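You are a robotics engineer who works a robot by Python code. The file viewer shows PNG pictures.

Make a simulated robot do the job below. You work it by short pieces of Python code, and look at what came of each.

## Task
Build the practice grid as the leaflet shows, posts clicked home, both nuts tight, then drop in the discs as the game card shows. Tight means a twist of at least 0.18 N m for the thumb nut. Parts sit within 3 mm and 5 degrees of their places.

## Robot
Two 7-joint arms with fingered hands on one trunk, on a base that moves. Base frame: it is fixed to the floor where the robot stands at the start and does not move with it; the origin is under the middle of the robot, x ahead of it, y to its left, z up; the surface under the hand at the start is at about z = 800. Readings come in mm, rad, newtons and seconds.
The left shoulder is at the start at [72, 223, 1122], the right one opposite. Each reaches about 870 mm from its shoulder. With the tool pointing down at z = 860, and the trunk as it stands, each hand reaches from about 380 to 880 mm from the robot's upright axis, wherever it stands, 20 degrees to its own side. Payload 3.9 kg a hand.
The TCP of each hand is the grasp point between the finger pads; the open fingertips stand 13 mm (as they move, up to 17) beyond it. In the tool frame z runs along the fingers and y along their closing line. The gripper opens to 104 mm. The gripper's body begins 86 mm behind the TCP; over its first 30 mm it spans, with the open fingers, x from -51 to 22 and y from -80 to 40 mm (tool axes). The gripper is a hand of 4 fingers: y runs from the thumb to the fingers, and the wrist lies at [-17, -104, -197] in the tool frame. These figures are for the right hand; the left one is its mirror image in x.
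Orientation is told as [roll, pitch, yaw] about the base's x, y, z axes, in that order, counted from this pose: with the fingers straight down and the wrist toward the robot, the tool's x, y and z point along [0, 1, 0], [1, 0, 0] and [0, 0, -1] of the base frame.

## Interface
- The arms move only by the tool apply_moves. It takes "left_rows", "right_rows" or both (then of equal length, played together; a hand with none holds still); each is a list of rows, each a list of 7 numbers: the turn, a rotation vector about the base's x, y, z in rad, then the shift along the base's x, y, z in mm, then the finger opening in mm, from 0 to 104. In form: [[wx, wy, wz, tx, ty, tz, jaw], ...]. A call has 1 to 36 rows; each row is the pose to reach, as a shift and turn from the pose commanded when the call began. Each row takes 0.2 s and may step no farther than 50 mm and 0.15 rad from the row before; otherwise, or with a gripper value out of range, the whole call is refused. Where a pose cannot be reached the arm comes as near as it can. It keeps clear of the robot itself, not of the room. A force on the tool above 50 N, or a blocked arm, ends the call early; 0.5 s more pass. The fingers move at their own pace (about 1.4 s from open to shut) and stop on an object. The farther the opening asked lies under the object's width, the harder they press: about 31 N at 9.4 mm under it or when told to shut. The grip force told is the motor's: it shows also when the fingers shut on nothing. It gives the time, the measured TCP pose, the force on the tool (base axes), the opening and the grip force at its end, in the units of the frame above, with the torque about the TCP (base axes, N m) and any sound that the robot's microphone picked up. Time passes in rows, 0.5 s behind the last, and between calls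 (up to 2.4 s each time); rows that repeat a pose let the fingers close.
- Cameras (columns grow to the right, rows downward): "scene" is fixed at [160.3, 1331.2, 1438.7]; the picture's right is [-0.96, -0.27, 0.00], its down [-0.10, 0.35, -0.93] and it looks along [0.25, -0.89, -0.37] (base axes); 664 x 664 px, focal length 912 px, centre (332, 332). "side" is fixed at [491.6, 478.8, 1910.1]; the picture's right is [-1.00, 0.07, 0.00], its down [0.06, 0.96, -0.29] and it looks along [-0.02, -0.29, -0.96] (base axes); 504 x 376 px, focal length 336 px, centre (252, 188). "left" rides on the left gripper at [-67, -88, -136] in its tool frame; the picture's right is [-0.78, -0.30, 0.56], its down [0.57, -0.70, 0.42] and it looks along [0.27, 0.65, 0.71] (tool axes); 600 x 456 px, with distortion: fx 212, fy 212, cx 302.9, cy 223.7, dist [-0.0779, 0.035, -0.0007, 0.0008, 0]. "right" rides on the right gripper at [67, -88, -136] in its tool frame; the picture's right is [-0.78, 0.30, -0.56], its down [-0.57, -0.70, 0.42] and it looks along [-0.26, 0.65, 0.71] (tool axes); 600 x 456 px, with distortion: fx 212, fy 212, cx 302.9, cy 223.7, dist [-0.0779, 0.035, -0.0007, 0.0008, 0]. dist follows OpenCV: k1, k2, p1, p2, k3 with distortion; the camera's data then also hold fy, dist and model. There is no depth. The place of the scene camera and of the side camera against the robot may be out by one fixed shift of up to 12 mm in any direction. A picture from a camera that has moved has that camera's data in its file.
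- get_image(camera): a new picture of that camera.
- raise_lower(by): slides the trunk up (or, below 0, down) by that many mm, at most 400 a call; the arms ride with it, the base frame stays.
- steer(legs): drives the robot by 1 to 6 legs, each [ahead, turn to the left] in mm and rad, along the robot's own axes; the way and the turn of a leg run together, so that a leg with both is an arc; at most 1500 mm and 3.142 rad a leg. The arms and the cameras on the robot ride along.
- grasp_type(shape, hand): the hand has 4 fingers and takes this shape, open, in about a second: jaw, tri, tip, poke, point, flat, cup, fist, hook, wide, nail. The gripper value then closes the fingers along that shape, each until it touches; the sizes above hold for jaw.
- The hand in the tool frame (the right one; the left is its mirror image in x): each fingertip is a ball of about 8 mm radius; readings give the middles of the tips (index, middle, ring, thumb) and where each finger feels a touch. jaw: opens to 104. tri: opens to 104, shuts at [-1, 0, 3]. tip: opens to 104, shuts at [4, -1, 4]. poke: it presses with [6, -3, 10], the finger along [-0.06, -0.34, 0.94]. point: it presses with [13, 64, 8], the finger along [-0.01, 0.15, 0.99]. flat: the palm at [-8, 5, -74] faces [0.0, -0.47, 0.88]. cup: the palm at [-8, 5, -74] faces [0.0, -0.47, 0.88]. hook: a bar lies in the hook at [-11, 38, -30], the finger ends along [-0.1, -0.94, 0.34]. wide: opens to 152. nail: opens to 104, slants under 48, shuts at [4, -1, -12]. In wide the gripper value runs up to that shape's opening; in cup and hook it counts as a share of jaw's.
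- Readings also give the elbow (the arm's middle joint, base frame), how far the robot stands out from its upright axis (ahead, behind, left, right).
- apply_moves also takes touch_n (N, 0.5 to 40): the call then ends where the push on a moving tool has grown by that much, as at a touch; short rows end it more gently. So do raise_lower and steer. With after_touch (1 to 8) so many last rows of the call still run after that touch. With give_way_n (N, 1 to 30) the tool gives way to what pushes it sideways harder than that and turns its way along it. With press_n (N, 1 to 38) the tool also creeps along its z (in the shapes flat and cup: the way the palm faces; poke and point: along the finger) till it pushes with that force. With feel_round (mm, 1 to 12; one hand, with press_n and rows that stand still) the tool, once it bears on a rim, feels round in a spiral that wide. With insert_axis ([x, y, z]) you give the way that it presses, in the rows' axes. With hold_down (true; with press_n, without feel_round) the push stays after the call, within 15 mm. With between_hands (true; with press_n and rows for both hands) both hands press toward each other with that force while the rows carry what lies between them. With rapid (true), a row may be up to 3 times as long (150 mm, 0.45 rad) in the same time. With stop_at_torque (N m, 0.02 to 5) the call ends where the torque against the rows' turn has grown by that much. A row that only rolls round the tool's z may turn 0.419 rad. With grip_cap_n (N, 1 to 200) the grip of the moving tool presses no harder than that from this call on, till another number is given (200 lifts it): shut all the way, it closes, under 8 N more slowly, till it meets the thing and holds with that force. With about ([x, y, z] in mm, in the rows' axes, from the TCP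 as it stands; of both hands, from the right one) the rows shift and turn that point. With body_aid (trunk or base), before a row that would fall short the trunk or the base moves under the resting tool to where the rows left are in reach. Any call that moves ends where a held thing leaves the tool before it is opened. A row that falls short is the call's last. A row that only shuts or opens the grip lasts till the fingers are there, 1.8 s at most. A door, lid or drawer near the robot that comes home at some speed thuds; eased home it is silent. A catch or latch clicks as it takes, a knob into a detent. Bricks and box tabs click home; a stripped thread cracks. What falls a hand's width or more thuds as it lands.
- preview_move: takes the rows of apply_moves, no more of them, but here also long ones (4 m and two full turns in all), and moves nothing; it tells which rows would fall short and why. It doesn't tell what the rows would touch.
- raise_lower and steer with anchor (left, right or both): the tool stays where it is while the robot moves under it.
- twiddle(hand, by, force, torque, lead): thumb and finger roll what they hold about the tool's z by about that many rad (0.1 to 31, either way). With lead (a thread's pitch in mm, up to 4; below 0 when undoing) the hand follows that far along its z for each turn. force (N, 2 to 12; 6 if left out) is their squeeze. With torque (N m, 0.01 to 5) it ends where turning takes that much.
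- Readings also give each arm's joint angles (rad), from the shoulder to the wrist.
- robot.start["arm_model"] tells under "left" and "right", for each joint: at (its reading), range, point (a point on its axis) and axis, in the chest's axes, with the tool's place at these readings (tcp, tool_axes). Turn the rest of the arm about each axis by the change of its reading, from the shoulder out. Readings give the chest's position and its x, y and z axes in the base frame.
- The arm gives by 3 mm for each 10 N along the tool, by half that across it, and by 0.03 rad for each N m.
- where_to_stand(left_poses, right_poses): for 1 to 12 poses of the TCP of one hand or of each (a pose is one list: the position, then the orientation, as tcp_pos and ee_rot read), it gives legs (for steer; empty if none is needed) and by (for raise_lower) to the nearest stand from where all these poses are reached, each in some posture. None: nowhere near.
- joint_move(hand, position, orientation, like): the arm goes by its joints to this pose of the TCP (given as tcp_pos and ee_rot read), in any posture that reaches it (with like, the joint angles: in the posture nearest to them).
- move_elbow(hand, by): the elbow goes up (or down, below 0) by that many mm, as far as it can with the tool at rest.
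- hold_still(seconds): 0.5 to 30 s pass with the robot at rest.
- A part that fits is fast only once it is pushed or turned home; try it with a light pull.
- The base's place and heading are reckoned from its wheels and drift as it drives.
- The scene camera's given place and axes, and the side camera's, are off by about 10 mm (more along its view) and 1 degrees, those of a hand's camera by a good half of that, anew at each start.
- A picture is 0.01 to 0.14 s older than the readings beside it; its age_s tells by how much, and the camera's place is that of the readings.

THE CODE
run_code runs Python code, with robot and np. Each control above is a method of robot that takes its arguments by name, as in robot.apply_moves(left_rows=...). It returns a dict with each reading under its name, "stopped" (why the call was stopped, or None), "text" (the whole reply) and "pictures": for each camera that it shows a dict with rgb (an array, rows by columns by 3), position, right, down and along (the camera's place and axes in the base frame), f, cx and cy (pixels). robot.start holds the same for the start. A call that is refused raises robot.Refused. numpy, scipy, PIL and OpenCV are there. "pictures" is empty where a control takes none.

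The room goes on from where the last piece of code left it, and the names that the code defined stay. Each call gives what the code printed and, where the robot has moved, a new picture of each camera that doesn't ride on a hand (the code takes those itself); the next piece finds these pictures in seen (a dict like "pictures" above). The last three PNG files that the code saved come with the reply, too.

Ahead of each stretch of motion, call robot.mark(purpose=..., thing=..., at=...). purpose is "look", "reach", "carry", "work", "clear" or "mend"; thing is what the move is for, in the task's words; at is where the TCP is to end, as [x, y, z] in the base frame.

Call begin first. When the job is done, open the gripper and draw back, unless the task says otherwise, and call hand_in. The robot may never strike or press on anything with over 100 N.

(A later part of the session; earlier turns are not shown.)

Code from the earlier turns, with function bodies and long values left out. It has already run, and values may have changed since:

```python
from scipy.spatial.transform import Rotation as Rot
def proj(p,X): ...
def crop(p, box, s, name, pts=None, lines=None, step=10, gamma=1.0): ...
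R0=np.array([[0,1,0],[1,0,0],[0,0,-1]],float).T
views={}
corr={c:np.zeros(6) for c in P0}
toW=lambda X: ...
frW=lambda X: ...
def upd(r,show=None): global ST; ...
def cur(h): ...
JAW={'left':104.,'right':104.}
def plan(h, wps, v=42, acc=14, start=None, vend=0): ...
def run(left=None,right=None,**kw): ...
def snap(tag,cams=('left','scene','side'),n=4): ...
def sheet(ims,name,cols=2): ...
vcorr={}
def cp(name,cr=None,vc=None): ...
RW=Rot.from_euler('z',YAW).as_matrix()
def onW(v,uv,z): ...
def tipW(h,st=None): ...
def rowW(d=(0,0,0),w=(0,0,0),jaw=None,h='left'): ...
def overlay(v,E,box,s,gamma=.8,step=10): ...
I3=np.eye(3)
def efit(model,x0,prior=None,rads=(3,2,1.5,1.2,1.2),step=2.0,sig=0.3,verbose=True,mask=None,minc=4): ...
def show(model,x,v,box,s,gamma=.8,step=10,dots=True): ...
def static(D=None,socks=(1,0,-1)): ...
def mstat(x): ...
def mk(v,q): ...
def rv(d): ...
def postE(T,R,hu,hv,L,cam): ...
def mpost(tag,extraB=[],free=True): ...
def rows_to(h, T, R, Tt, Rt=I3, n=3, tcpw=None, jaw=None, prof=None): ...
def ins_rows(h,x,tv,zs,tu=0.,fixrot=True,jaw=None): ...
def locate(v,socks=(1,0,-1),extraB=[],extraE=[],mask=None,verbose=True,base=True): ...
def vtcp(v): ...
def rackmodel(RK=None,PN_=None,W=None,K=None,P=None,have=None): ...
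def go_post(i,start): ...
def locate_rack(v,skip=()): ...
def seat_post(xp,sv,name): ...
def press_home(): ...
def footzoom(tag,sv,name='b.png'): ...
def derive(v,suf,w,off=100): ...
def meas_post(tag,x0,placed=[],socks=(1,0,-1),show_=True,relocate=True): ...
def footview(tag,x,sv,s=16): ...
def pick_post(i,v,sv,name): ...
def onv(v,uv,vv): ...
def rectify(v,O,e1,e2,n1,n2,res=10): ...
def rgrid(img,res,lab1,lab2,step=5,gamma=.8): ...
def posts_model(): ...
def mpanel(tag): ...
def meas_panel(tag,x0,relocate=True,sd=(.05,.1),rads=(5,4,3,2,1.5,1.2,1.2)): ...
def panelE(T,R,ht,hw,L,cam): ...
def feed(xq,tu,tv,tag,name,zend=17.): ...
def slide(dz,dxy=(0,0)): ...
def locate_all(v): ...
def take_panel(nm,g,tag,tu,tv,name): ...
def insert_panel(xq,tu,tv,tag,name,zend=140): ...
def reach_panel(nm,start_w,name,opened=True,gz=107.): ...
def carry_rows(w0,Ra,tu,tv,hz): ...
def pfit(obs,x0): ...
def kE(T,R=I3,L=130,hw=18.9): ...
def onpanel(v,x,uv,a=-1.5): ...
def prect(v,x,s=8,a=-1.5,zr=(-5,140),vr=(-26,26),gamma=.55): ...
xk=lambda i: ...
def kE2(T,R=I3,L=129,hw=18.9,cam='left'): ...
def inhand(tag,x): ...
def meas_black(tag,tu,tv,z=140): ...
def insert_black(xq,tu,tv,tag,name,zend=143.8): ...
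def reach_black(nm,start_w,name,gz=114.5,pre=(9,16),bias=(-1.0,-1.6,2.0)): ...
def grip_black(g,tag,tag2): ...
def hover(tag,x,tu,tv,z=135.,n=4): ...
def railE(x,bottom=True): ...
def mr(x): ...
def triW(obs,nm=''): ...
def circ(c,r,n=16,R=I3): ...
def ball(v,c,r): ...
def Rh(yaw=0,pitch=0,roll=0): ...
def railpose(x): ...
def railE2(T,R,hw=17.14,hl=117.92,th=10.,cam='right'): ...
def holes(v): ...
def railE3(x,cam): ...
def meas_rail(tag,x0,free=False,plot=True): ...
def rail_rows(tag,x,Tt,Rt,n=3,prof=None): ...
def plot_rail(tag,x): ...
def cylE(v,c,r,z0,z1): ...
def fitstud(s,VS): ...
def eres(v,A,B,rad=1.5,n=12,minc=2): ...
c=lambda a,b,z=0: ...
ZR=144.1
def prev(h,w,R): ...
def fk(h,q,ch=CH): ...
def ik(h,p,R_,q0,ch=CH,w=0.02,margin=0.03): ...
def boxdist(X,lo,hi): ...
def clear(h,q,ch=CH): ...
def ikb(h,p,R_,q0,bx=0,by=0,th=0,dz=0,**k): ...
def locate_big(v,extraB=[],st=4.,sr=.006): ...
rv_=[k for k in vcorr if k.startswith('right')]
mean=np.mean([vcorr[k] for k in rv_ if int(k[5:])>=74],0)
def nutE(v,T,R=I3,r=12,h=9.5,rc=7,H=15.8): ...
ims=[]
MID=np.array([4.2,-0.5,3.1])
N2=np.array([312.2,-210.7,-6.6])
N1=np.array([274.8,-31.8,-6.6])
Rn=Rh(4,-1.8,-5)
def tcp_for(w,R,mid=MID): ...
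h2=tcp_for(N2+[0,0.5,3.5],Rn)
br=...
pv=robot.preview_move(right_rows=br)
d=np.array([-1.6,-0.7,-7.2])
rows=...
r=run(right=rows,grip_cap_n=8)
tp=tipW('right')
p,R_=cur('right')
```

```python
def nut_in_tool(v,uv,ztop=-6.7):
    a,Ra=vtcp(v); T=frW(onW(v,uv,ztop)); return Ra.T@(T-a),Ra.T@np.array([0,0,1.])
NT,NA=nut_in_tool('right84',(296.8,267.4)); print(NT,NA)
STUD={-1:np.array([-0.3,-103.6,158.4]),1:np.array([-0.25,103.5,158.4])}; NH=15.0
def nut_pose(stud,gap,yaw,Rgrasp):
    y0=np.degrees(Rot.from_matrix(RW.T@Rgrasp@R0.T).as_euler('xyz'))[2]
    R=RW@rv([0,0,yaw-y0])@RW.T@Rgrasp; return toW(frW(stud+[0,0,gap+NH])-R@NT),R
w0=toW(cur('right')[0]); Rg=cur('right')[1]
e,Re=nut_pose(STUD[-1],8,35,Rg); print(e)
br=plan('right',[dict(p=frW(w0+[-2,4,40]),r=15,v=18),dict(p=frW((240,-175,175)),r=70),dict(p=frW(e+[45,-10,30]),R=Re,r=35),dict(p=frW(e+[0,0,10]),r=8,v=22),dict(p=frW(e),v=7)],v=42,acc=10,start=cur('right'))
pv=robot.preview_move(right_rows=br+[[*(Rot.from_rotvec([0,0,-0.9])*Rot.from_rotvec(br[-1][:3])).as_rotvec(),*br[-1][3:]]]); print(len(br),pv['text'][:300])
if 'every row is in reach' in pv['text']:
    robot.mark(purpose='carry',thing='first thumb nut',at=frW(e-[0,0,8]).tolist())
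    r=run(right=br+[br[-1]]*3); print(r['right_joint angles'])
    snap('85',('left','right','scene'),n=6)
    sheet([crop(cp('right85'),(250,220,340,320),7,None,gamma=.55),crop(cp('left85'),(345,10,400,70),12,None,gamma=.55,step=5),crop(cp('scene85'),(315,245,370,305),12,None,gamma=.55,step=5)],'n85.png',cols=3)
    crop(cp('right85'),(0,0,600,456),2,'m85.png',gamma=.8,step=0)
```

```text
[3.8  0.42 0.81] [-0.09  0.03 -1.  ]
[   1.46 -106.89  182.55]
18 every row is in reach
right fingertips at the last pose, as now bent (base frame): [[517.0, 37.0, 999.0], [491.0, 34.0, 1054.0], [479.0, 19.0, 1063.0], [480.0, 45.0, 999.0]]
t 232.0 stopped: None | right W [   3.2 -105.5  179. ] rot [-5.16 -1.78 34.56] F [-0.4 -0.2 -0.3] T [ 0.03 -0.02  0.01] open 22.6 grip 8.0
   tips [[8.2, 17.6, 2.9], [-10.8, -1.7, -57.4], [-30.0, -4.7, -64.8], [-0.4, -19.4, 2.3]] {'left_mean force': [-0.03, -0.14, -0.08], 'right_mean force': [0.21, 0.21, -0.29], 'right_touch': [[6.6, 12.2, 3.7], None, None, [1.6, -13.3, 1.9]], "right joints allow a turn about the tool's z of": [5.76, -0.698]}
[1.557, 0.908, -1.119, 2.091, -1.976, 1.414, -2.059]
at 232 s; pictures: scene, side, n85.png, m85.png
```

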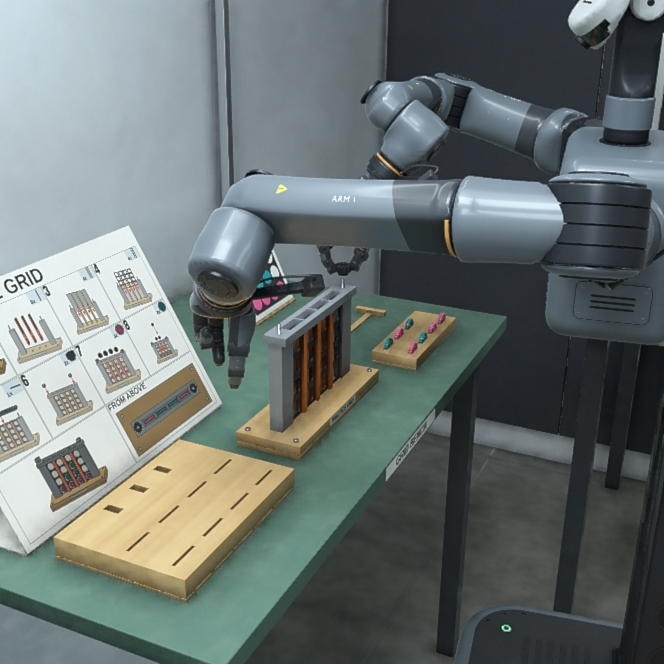

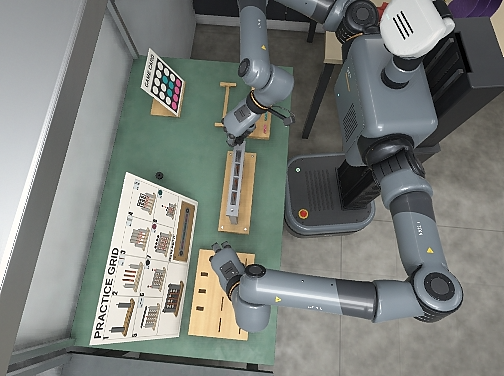

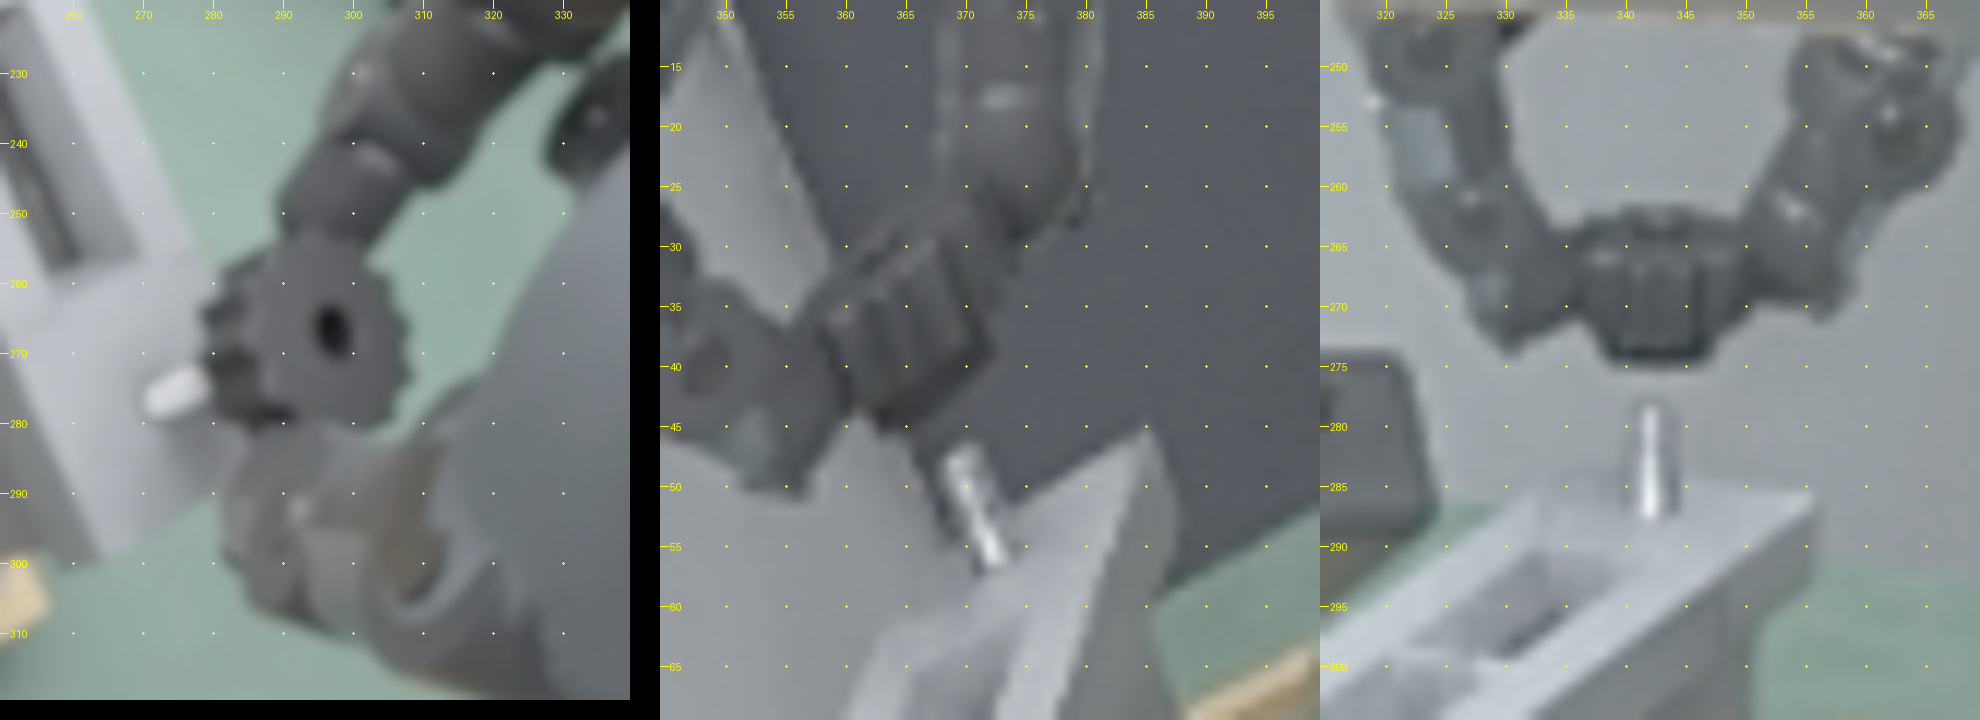

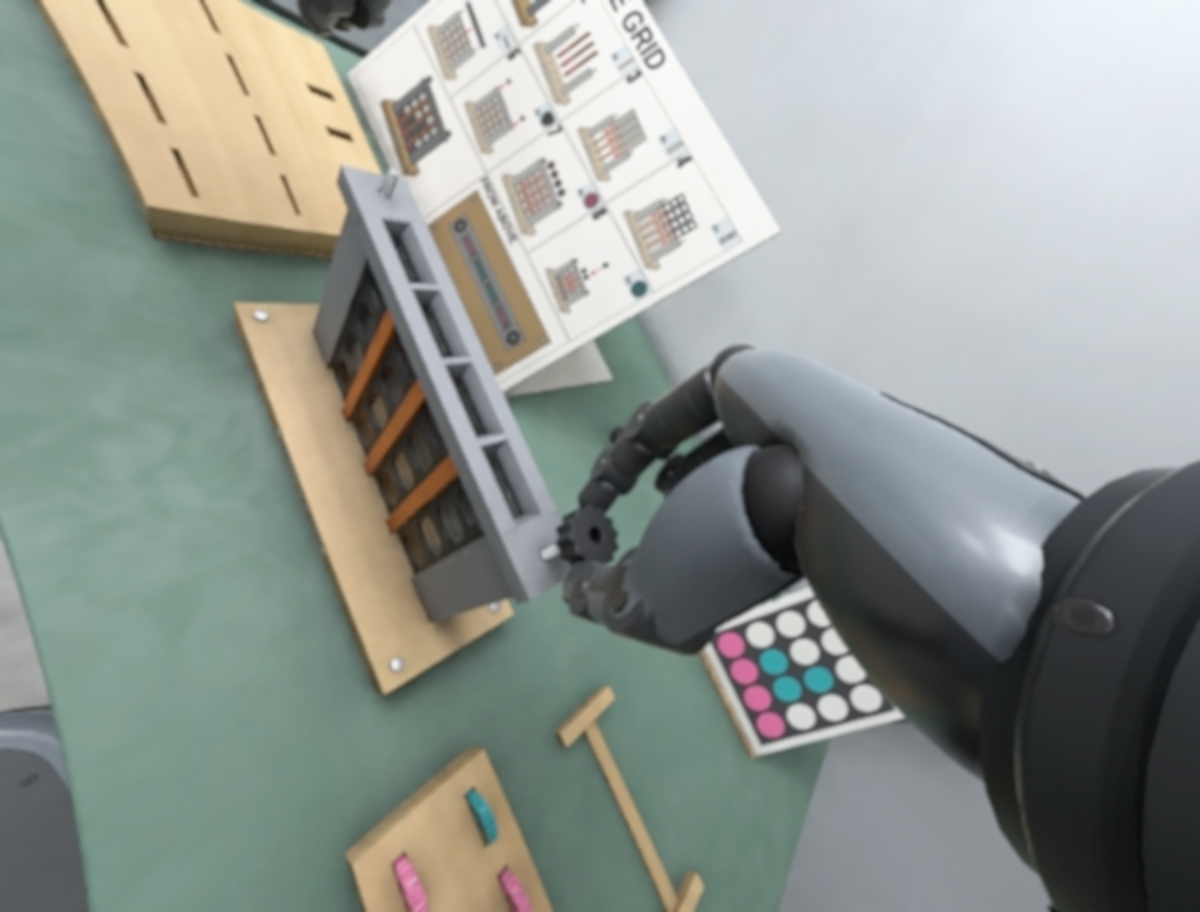

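```python
def arc(v,c,r,R,a0,a1,n=5):
    # arc of a circle; angle 0 points at the camera
    o=(toW(cp(v)['position'])-c)@R; b=np.arctan2(o[1],o[0]); t=b+np.radians(np.linspace(a0,a1,n+1)); P=c+np.c_[r*np.cos(t),r*np.sin(t),0*t]@R.T
    return [(P[i],P[i+1]) for i in range(n)]
def side(v,c,r,R,z0,z1,sg=(1,-1)):
    o=(toW(cp(v)['position'])-c)@R; b=np.arctan2(o[1],o[0]); return [(c+R@[r*np.cos(b+s*np.pi/2),r*np.sin(b+s*np.pi/2),z0],c+R@[r*np.cos(b+s*np.pi/2),r*np.sin(b+s*np.pi/2),z1]) for s in sg]
ND=[11.6,9.0,7.3,15.0,3.0]
def nutE2(x,v):
    T=x[:3];R=rv([x[3],x[4],0]); r,h,rc,H,rh=x[5:10]; cam=views[v]['cam']; z=R[:,2]
    if cam=='right': return circ(T,rh,8,R)+arc(v,T,r,R,130,220)+arc(v,T-z*h,r,R,-45,50)
    if cam=='scene': return arc(v,T,r,R,130,230)+arc(v,T-z*H,rc,R,-70,70)
    return arc(v,T,r,R,140,220)+arc(v,T-z*h,r,R,-45,45)
def meas_nut(tag,s,free=False,cams=('right','left','scene'),x0=None):
    st=STUD[s]; box=[(np.r_[st[:2],150],I3,30,30,60)]
    locate_big('right'+tag,box,st=2,sr=.004)
    if 'left' in cams: locate_big('left'+tag,box,st=2,sr=.004)
    a,Ra=vtcp('right'+tag); T=toW(a+Ra@NT); ax=(Ra@NA)@RW
    x0=np.r_[T,-np.degrees(ax[1]),np.degrees(ax[0]),ND]; vs=[c+tag for c in cams]; print('predicted',x0[:5])
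    m=lambda x:({v:cp(v) for v in vs},[(v,A,B) for v in vs for A,B in nutE2(x,v)],[])
    sd=[1.5,1.5,1.5,2,2]+([.5,1,1,1,.3] if free else [.05]*5)
    x=efit(m,x0,prior=lambda x:(x-x0)/sd,rads=(2,1.5,1.2,1.2),step=1.0,minc=2.5); R=rv([x[3],x[4],0])
    print('nut',x,'sd',efit.sd[:5]); print(' bottom minus stud top',x[:3]-R[:,2]*x[8]-st)
    ims=[]
    for v in vs:
        q=proj(cp(v),frW(st+[0,0,8]))[0].round(); w={'right':30,'left':22 if s<0 else 30,'scene':20}[views[v]['cam']]
        E=nutE2(x,v)+cylE(v,st,2.9,ZR,st[2])+circ(np.r_[st[:2],ZR],2.9,10)
        ims.append(overlay(v,E,(q[0]-w,q[1]-w,q[0]+w,q[1]+w),660//(2*w),gamma=.55,step=5))
    sheet(ims,'n'+tag+'.png',cols=3); return x
xn=meas_nut('85',-1,free=True)
```

```text
right85 score 306 of 500, mad 0.20 corr [-2.16  3.27 -3.65  1.88  1.41  0.09] tcp [   2.77 -107.65  180.21] minus reading [-0.46 -2.18  1.21]
left85 score 435 of 543, mad 0.10 corr [ 1.37  0.98  1.22  0.5  -0.09  0.12] tcp [ -9.43 242.12 153.46] minus reading [-0.74  0.97  0.26]
predicted [   1.03 -104.34  179.09    0.27   -0.12]
left85 n 12 mad 0.12 {}
right85 n 20 mad 0.24 {1: 0.4}
scene85 n 20 mad 0.05 {}
nut [  -0.13 -104.14  181.     -1.07   -0.68   11.78   10.4     7.49   15.36    3.1 ] sd [0.28 0.23 0.29 1.05 1.11]
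 bottom minus stud top [ 0.35 -0.82  7.24]
at 232 s; pictures: n85.png
```

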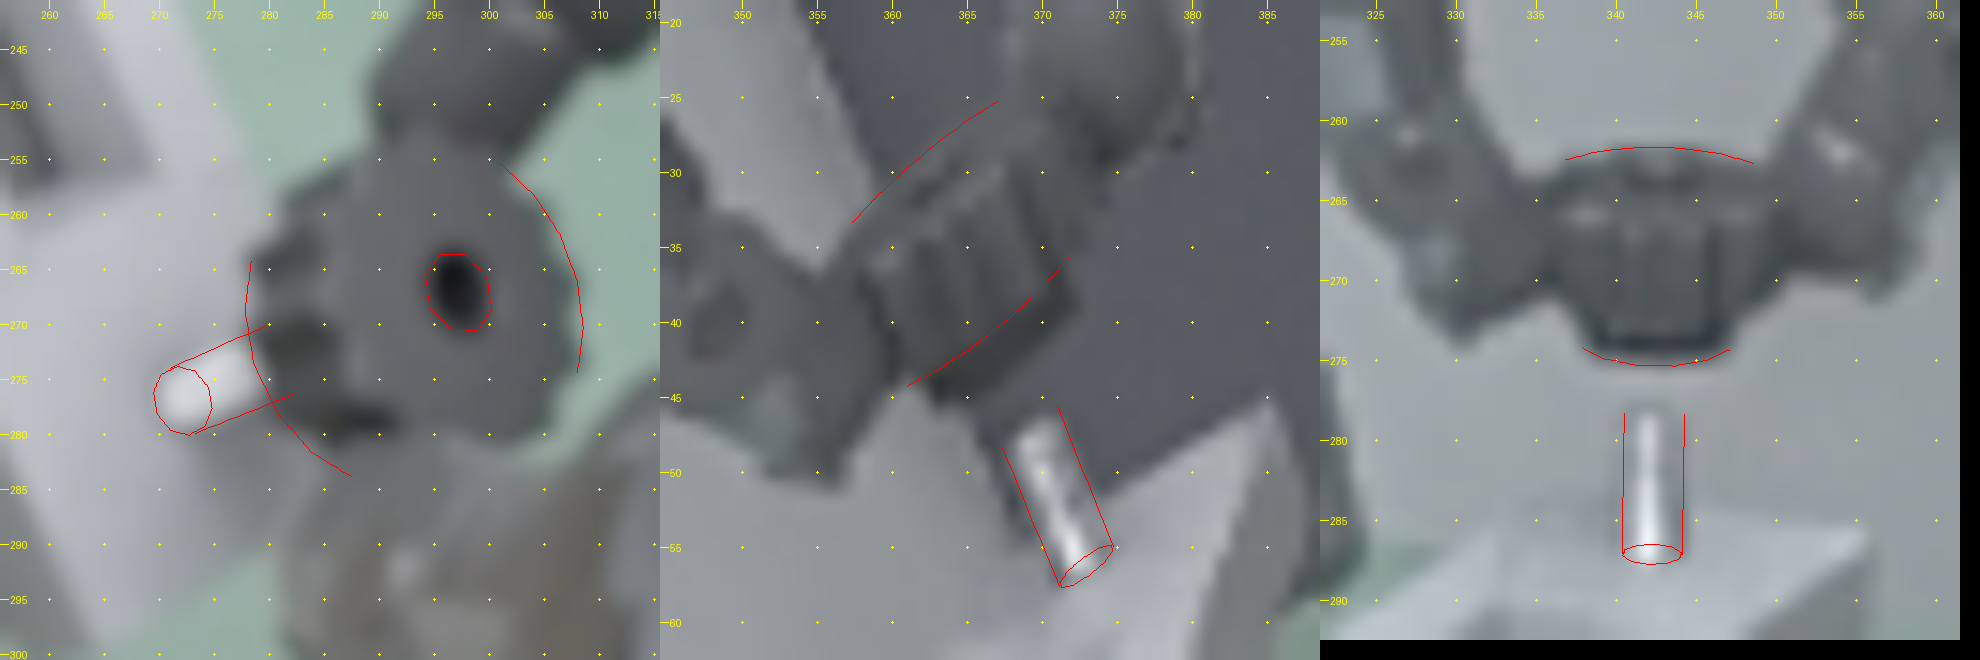

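```python
ND=[11.7,10.4,7.5,15.36,3.1]; NH=15.36; STUD[-1]=np.array([0.0,-103.6,158.4])
a,Ra=vtcp('right85'); NT=Ra.T@(frW(xn[:3])-a); print(NT)
rows=[rowW(d,h='right') for d in [(0.1,0.35,-1.6),(0.2,0.65,-3.6),(0.2,0.7,-5)]]
r=run(right=rows+[rows[-1]]*2)
snap('86',('left','right','scene'),n=6); xn=meas_nut('86',-1)
```

```text
[ 4.45 -0.36 -1.18]
t 233.0 stopped: None | right W [   2.1 -106.7  175. ] rot [-5.16 -1.78 34.56] F [-0.5  0.8  0.8] T [ 0.01  0.   -0.01] open 22.7 grip 7.5
   tips [[8.2, 17.6, 2.9], [-10.8, -1.7, -57.4], [-30.0, -4.7, -64.8], [-0.9, -18.9, 2.5]] {'left_mean force': [-0.14, -0.02, -0.18], 'right_mean force': [0.03, 0.08, -0.42], 'right_touch': [[6.2, 11.7, 3.6], None, None, [2.3, -12.3, 1.9]], "right joints allow a turn about the tool's z of": [5.76, -0.698]}
right86 score 295 of 513, mad 0.23 corr [-1.07  4.1  -1.58  2.27  2.25  0.61] tcp [   1.92 -107.72  174.94] minus reading [-0.2  -1.05 -0.06]
left86 score 430 of 539, mad 0.11 corr [ 1.34  1.04  1.13  0.51 -0.13  0.15] tcp [ -9.42 242.07 153.46] minus reading [-0.63  0.94  0.26]
predicted [  -0.98 -104.21  175.73    0.26   -0.1 ]
left86 n 13 mad 0.2 {21: 0.7, 25: 0.6, 27: -0.4}
right86 n 19 mad 0.16 {16: 0.6}
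scene86 n 20 mad 0.08 {}
nut [  -0.8  -104.27  175.73   -1.2    -0.     11.7    10.4     7.5    15.37    3.11] sd [0.14 0.16 0.12 0.76 1.05]
 bottom minus stud top [-0.8  -0.99  1.97]
at 233 s; pictures: scene, side, n86.png
```

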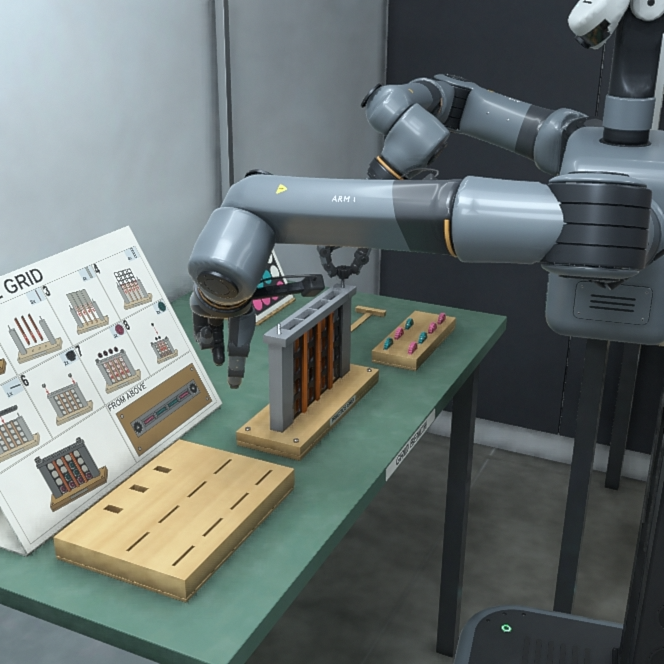

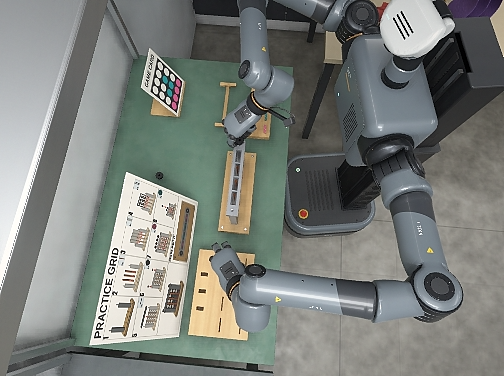

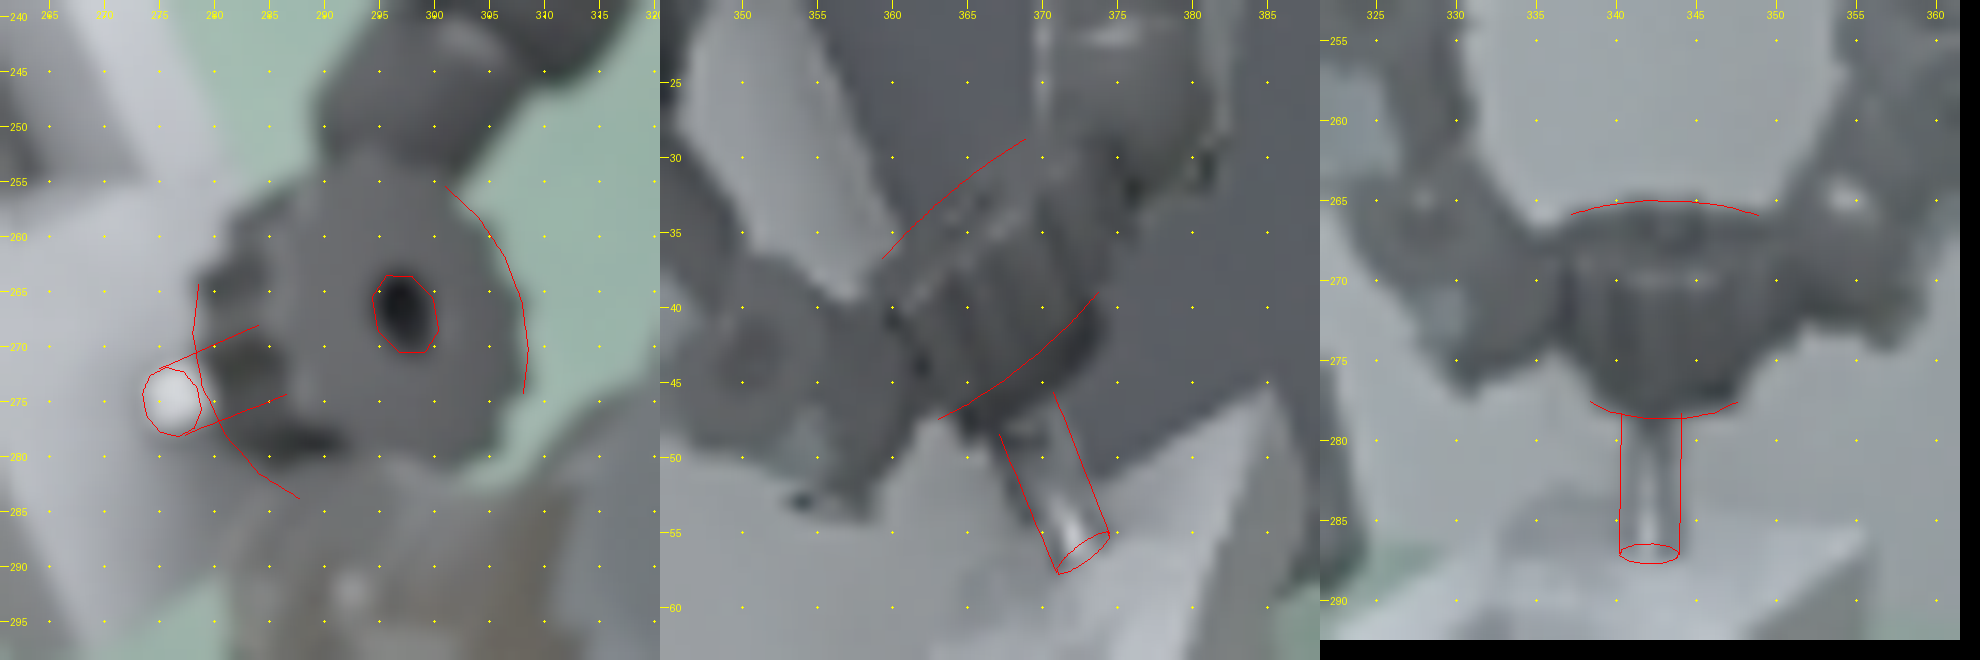

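```python
rows=[rowW(d,h='right') for d in [(0.4,0.4,-0.3),(0.7,0.75,-0.9)]]
r=run(right=rows+[rows[-1]]*2); print(np.array(r['right_mean force'])@RW)
snap('87',('left','right','scene'),n=6); xn=meas_nut('87',-1)
```

```text
t 233.9 stopped: None | right W [   2.8 -105.7  175.6] rot [-5.27 -1.78 34.56] F [-0.5  1.1 -0.1] T [-0.    0.01  0.02] open 22.7 grip 8.0
   tips [[8.2, 17.6, 2.9], [-10.8, -1.7, -57.4], [-30.0, -4.7, -64.8], [-0.9, -18.9, 2.5]] {'left_mean force': [0.11, 0.01, 0.07], 'right_mean force': [-0.37, -0.15, 0.1], 'right_touch': [[5.7, 12.3, 4.1], None, None, [1.5, -13.6, 1.6]], "right joints allow a turn about the tool's z of": [5.76, -0.698]}
[-0.34 -0.21  0.1 ]
right87 score 297 of 508, mad 0.22 corr [-1.43  4.7  -2.3   2.39  0.84  0.05] tcp [   2.43 -106.12  174.76] minus reading [-0.33 -0.47 -0.84]
left87 score 431 of 542, mad 0.11 corr [ 1.27  1.04  1.21  0.49 -0.05  0.1 ] tcp [ -9.43 242.15 153.46] minus reading [-0.65  1.03  0.16]
predicted [  -0.47 -102.61  175.55    0.25   -0.11]
left87 n 15 mad 0.14 {}
right87 n 19 mad 0.28 {1: 0.6, 16: 0.4}
scene87 n 20 mad 0.04 {}
nut [  -0.41 -102.81  175.56   -1.2    -0.16   11.7    10.39    7.5    15.37    3.11] sd [0.13 0.17 0.11 0.71 1.01]
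 bottom minus stud top [-0.37  0.47  1.79]
at 234 s; pictures: scene, side, n87.png
```

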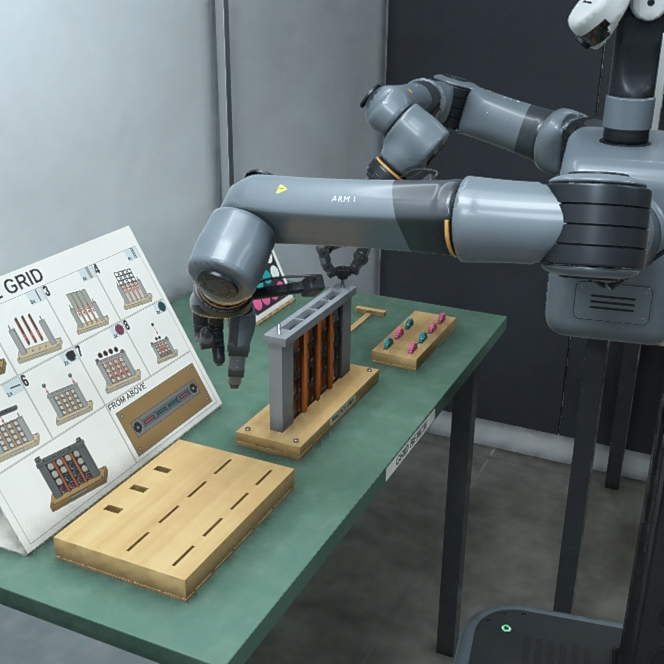

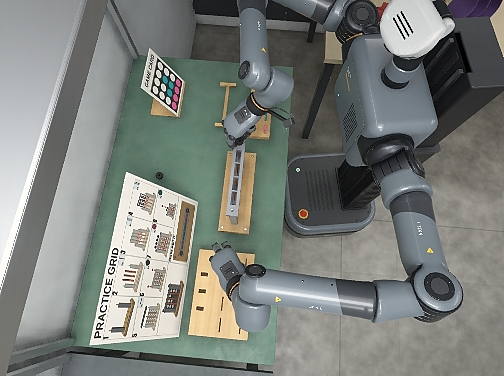

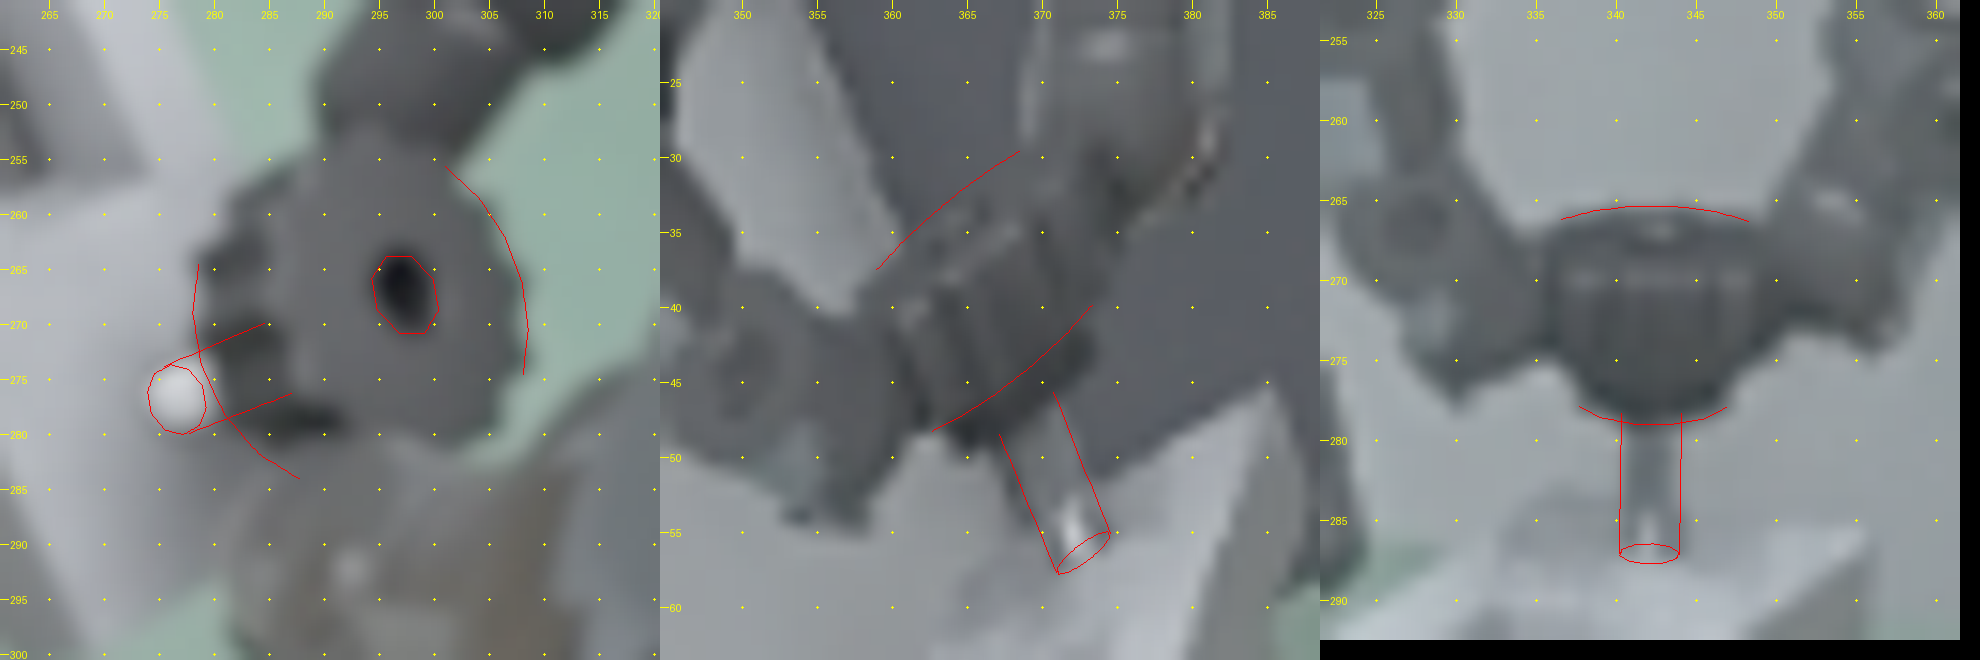

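```python
rows=[rowW((0.25,-0.4,-z),h='right') for z in (0.8,1.8,2.8,3.8,4.8,6,7.5,9,10.5)]
r=run(right=rows,touch_n=2)
snap('88',('left','right','scene'),n=6); xn=meas_nut('88',-1)
```

```text
t 236.2 stopped: None | right W [   2.6 -106.4  166.5] rot [-5.16 -1.78 34.56] F [-0.3  0.1 -0.3] T [ 0.05 -0.01  0.01] open 22.8 grip 7.8
   tips [[8.2, 17.6, 2.9], [-10.8, -1.7, -57.4], [-30.0, -4.7, -64.8], [0.2, -19.4, 2.4]] {'right_touch': [[5.4, 12.2, 4.6], None, None, [2.4, -13.1, 2.1]], "right joints allow a turn about the tool's z of": [5.76, -0.698]}
right88 score 316 of 534, mad 0.22 corr [-1.83  4.08 -2.63  2.25  1.75  1.18] tcp [   2.91 -107.09  165.22] minus reading [ 0.33 -0.7  -1.28]
left88 score 433 of 541, mad 0.11 corr [ 1.31  1.05  1.11  0.48 -0.07  0.14] tcp [ -9.4  242.12 153.46] minus reading [-0.71  0.98  0.26]
predicted [   0.01 -103.58  166.01    0.27   -0.09]
left88 n 15 mad 0.1 {20: -0.4}
right88 n 20 mad 0.22 {1: 0.4}
scene88 n 20 mad 0.08 {}
nut [  -0.11 -103.67  165.99   -0.74   -0.9    11.71   10.41    7.5    15.36    3.1 ] sd [0.13 0.16 0.11 0.7  1.03]
 bottom minus stud top [ 0.14 -0.27 -7.76]
at 236 s; pictures: scene, side, n88.png
```

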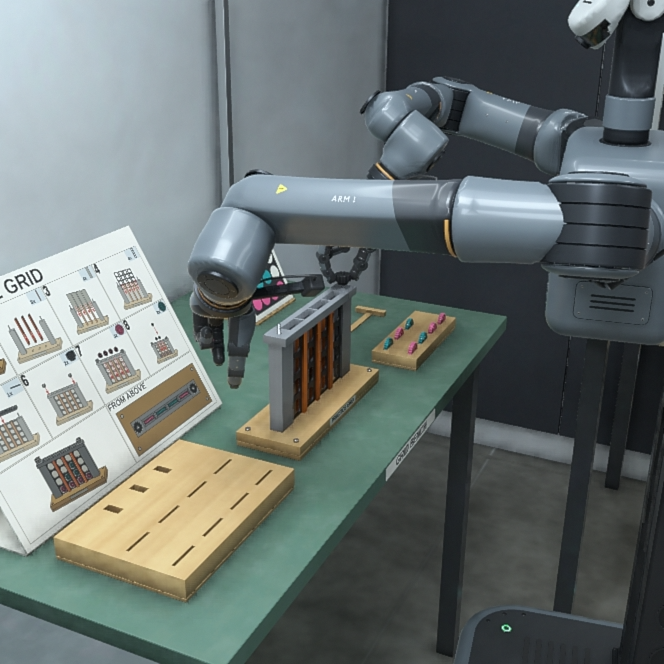

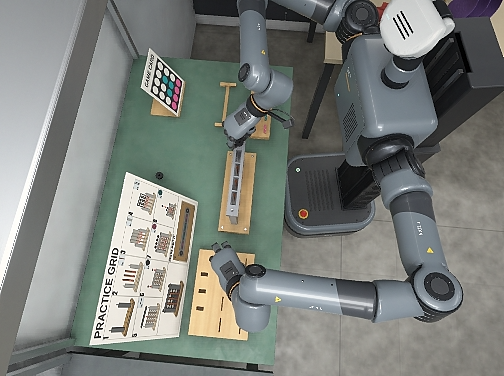

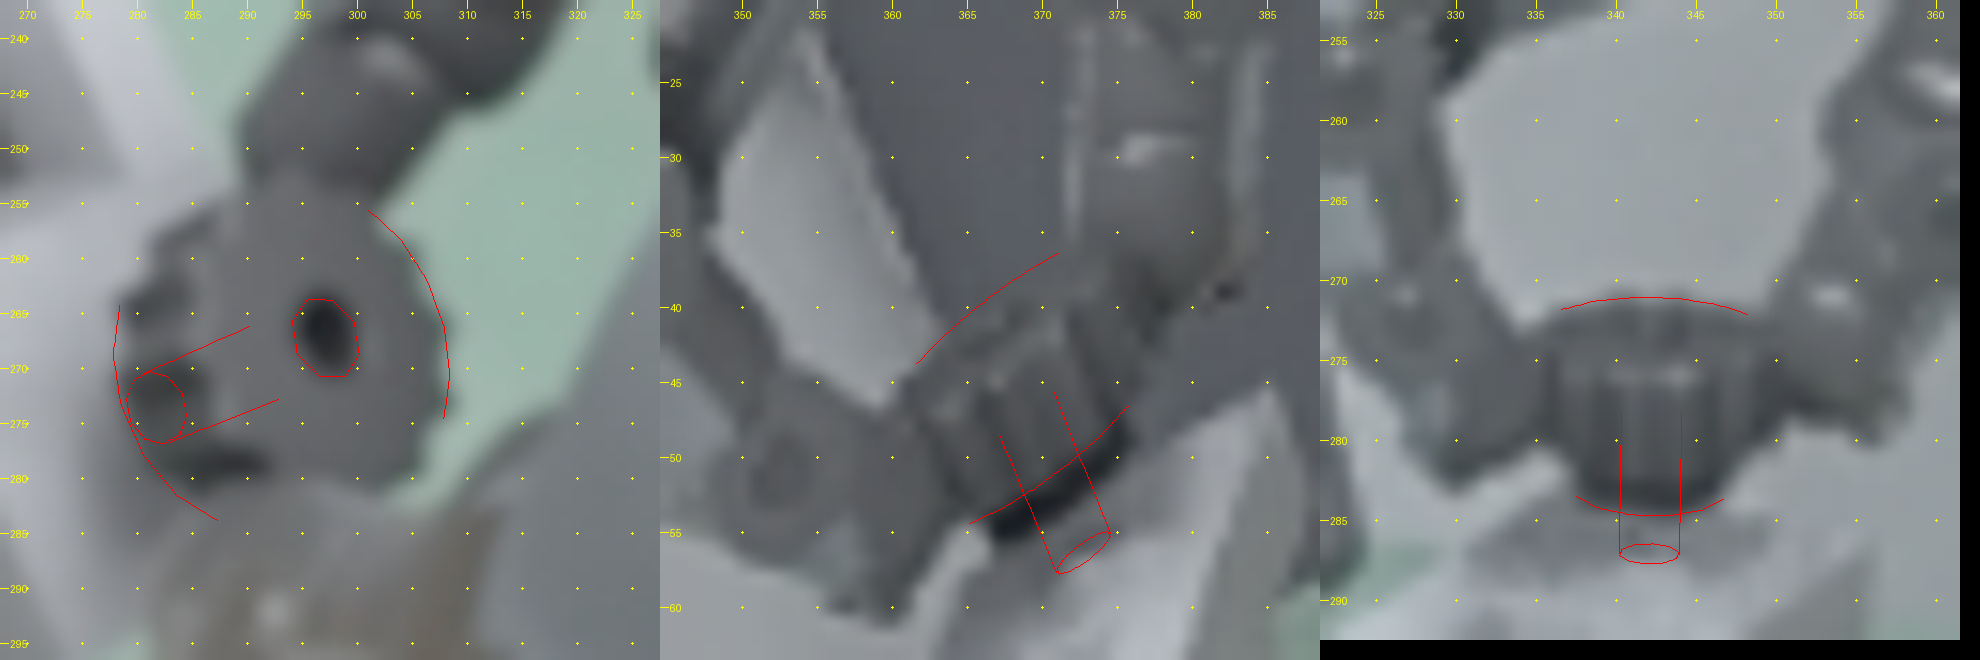

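```python
rows=[rowW((0,0,-z),h='right') for z in (1,2,3,4,5,6,7,8)]
r=run(right=rows,touch_n=2)
snap('89',('left','right','scene'),n=6); xn=meas_nut('89',-1)
```

```text
t 237.6 stopped: stopped in row 4 (right hand): the force on the tool changed by as much as was asked; the commanded pose now lies on the row's line, as far along as the tool got | right W [   4.6 -106.9  163.8] rot [-5.27 -1.78 34.56] F [ 0.3 -1.   0. ] T [ 0.04 -0.05 -0.01] open 23.0 grip 7.7
   tips [[8.2, 17.6, 2.9], [-10.8, -1.7, -57.4], [-30.0, -4.7, -64.8], [0.1, -19.0, 3.3]] {'right_touch': [[6.8, 12.4, 4.2], None, None, [2.9, -13.1, 3.6]], "right joints allow a turn about the tool's z of": [5.76, -0.698], 'stopped in row 4 (right hand)': "the force on the tool changed by as much as was asked; the commanded pose now lies on the row's line, as far along as the tool got"}
right89 score 317 of 538, mad 0.21 corr [-3.04  4.29 -2.26  2.26  1.45  0.62] tcp [   3.75 -107.77  162.83] minus reading [-0.83 -0.9  -0.97]
left89 score 425 of 541, mad 0.11 corr [ 1.31  0.89  1.2   0.45 -0.11  0.2 ] tcp [ -9.52 241.94 153.55] minus reading [-0.65  0.93  0.25]
predicted [   0.85 -104.26  163.62    0.29   -0.1 ]
left89 n 15 mad 0.11 {20: -0.5}
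right89 n 19 mad 0.32 {1: 0.6, 3: -0.5, 13: -0.5}
scene89 n 18 mad 0.08 {34: 0.4, 35: 1.0}
nut [   0.22 -104.24  163.58   -1.57    0.06   11.71   10.4     7.5    15.37    3.11] sd [0.15 0.18 0.12 0.73 1.03]
 bottom minus stud top [  0.2   -1.06 -10.18]
at 238 s; pictures: scene, side, n89.png
```

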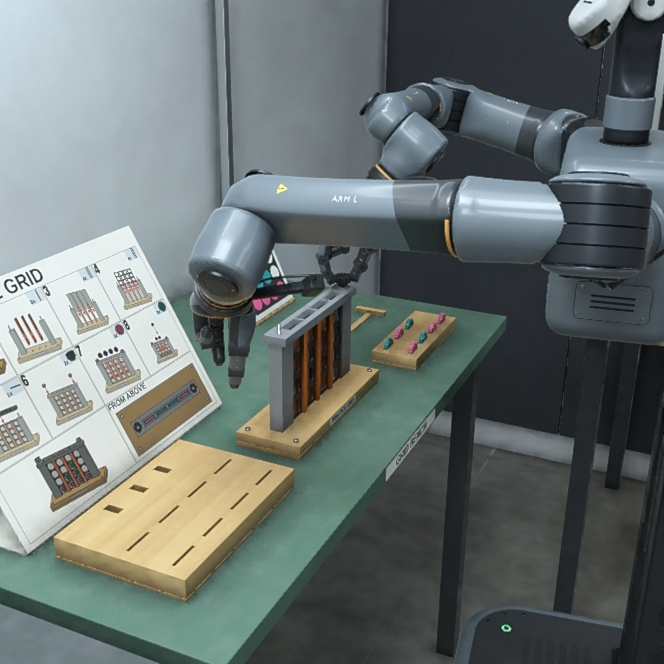

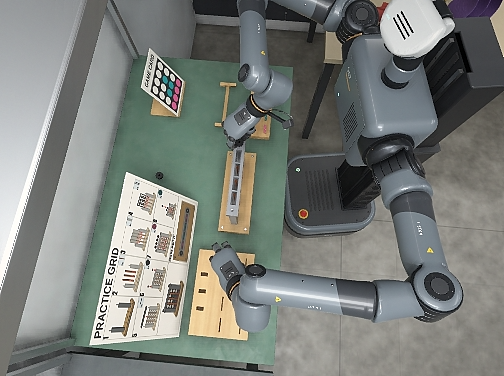

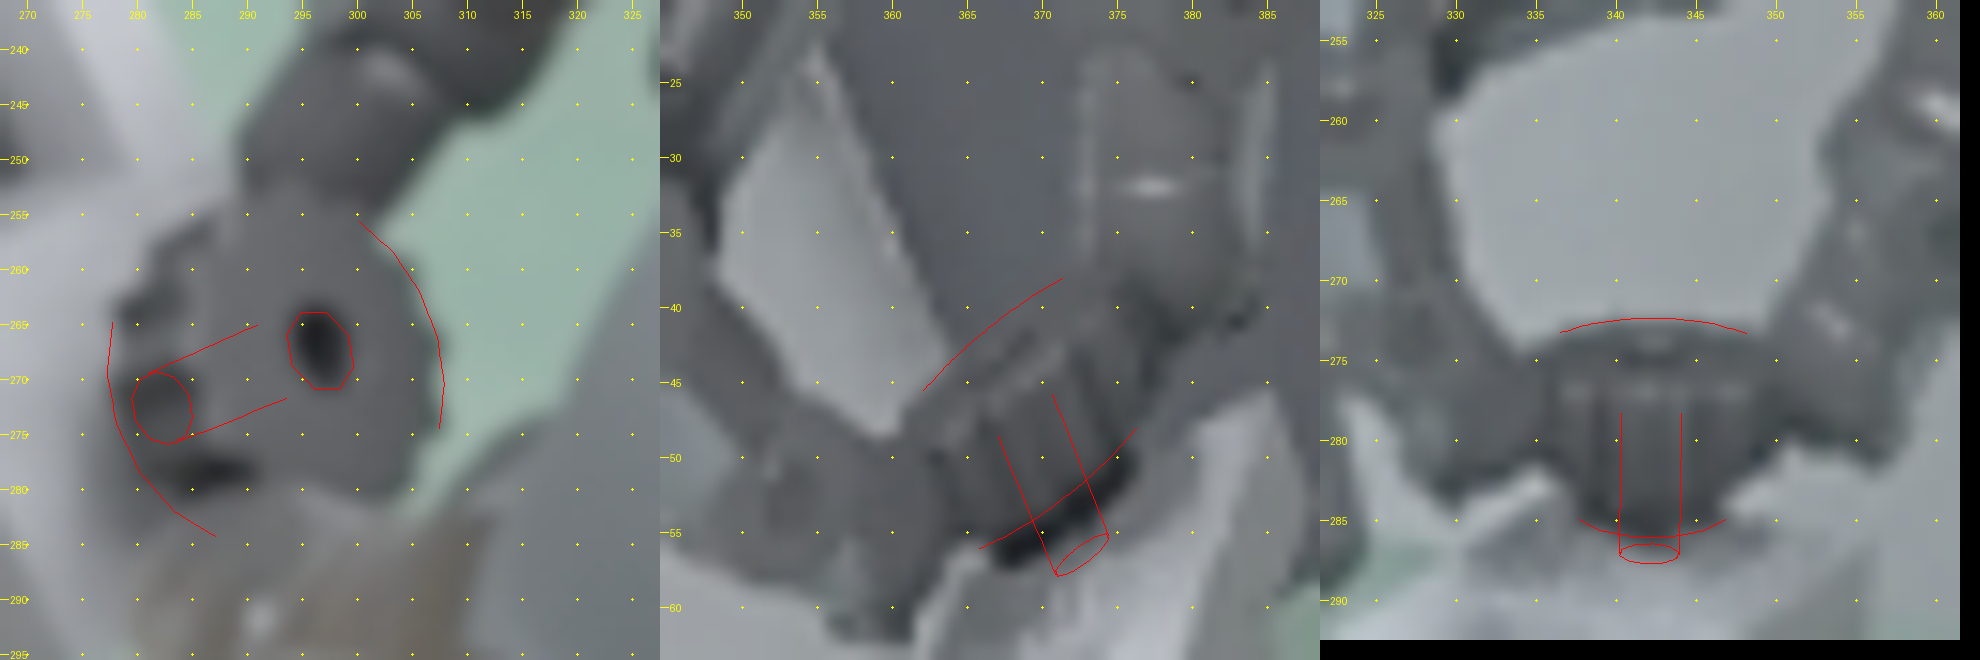

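```python
robot.mark(purpose='work',thing='first thumb nut',at=frW((3,-106,160)).tolist())
a,Ra=vtcp('right89'); Rt=Rh(34.6,-0.3,0); t=frW((0,-103.6,159.7))-Rt@np.array([4.2,-0.5,3.1])
w=Rot.from_matrix(Rt@cur('right')[1].T).as_rotvec(); d=t-a; print(np.degrees(w@RW),d@RW)
rows=[[0,0,0,0,0,0,28.],[*map(float,w*.5),*map(float,d*.5),28.],[*map(float,w),*map(float,d),28.]]
r=run(right=rows)
r=upd(robot.twiddle(hand='right',by=6.3,force=6,torque=0.22,lead=1.0),'right'); print(r['text'][:1500]); JAW['right']=float(r['right_opening'])
snap('90',('left','right','scene'),n=6); xn=meas_nut('90',-1)
```

```text
[3.5  4.21 0.13] [-0.97  0.99 -0.03]
t 239.0 stopped: None | right W [   3.2 -104.7  162.8] rot [ 0.29 -0.4  35.08] F [-0.6 -0.6 -0.2] T [-0.03 -0.01  0.01] open 28.9 grip 0.1
   tips [[8.7, 19.0, 3.9], [-10.8, -1.7, -57.4], [-30.0, -4.7, -64.8], [1.0, -22.3, 1.4]] {'right_touch': [None, None, None, [2.2, -13.6, 1.9]], "right joints allow a turn about the tool's z of": [5.934, -0.524]}
t 259.8 stopped: None | right W [  -1.6 -107.7  163.3] rot [   0.34    0.06 -146.03] F [1.1 1.3 0.9] T [0.02 0.01 0.05] open 30.8 grip 0.0
   tips [[9.1, 22.1, 3.9], [-11.2, -4.4, -46.1], [-29.4, -6.9, -53.4], [0.3, -24.6, 3.7]] {'left_mean force': [0.23, -0.07, -0.01], 'right_mean force': [0.03, 0.59, -0.17], 'right_touch': [None, None, None, [-0.2, -16.8, 3.6]], 'fingers rolled': 6.301, 'strokes': 3}
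t: 259.8
left_tcp_pos: [544.3, 383.3, 974.4]
left_ee_rot: [0.002, -0.141, -1.034]
left_force: [0.3, -0.1, 0.3]
left_mean force: [0.23, -0.07, -0.01]
left_torque: [0.01, -0.01, 0.0]
left_opening: 35.7
left_gripper_force: 0.1
left_shape: tri
left_fingertips: [[-8.7, 25.7, 4.1], [11.8, 25.8, 3.4], [30.5, -6.8, -54.1], [-0.5, -26.0, 3.0]]
left_joint angles: [-0.726, 1.873, 0.702, 1.794, 2.525, -1.0, -1.058]
left_elbow: [144.9, 496.9, 1214.2]
right_tcp_pos: [494.3, 37.8, 984.6]
right_ee_rot: [0.006, 0.001, -2.713]
right_force: [1.3, 1.1, 0.9]
right_mean force: [0.03, 0.59, -0.17]
right_torque: [0.02, 0.01, 0.05]
right_opening: 30.8
right_gripper_force: 0.0
right_shape: tip
right_fingertips: [[9.1, 22.1, 3.9], [-11.2, -4.4, -46.1], [-29.4, -6.9, -53.4], [0.3, -24.6, 3.7]]
right_touch: [-, -, -, [-0.2, -16.8, 3.6]]
right_joint angles: [1.765, 0.452, -1.574, 1.194, -0.876, 1.93, 0.656]
right_elbow: [435.3, -213.3, 1203.1]
trunk travel left (down, up): [-577.0, 363.0]
robot x, y, heading: [61.5, -1.6, 0.004]
stands out: [624.0, 235.0, 566.0, 294.0]
chest position: [60.4, -0.2, 1124.4]
chest axes: [[1.0, 0.0013, -0.0002], [-0.0013, 1.0, -0.0003], [0.0002, 0.0003, 1.0]]
fingers rolled: 6.301
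strokes: 3
right90 score 148 of 159, mad 0.05 corr [ 1.93  1.28 -0.62 -0.4  -1.92  2.88] tcp [  -2.66 -108.05  160.88] minus reading [-1.09 -0.36 -2.42]
left90 score 429 of 545, mad 0.12 corr [ 1.48  1.15  1.04  0.48 -0.22  0.14] tcp [ -9.43 242.21 153.43] minus reading [-0.71  0.87  0.34]
predicted [   0.12 -111.54  162.1    -3.47   -4.56]
left90 n 19 mad 0.25 {19: 0.4, 26: -0.6, 27: 0.9}
right90 n 8 mad 0.4 {5: 1.7, 14: 0.4, 15: 0.7}
scene90 n 20 mad 0.27 {28: -0.5, 29: -0.4, 33: 0.6}
nut [   0.32 -109.93  160.69   -2.86   -4.79   11.7    10.4     7.51   15.37    3.1 ] sd [0.18 0.42 0.17 0.76 1.24]
 bottom minus stud top [  1.6   -7.09 -13.01]
at 260 s; pictures: scene, side, n90.png
```

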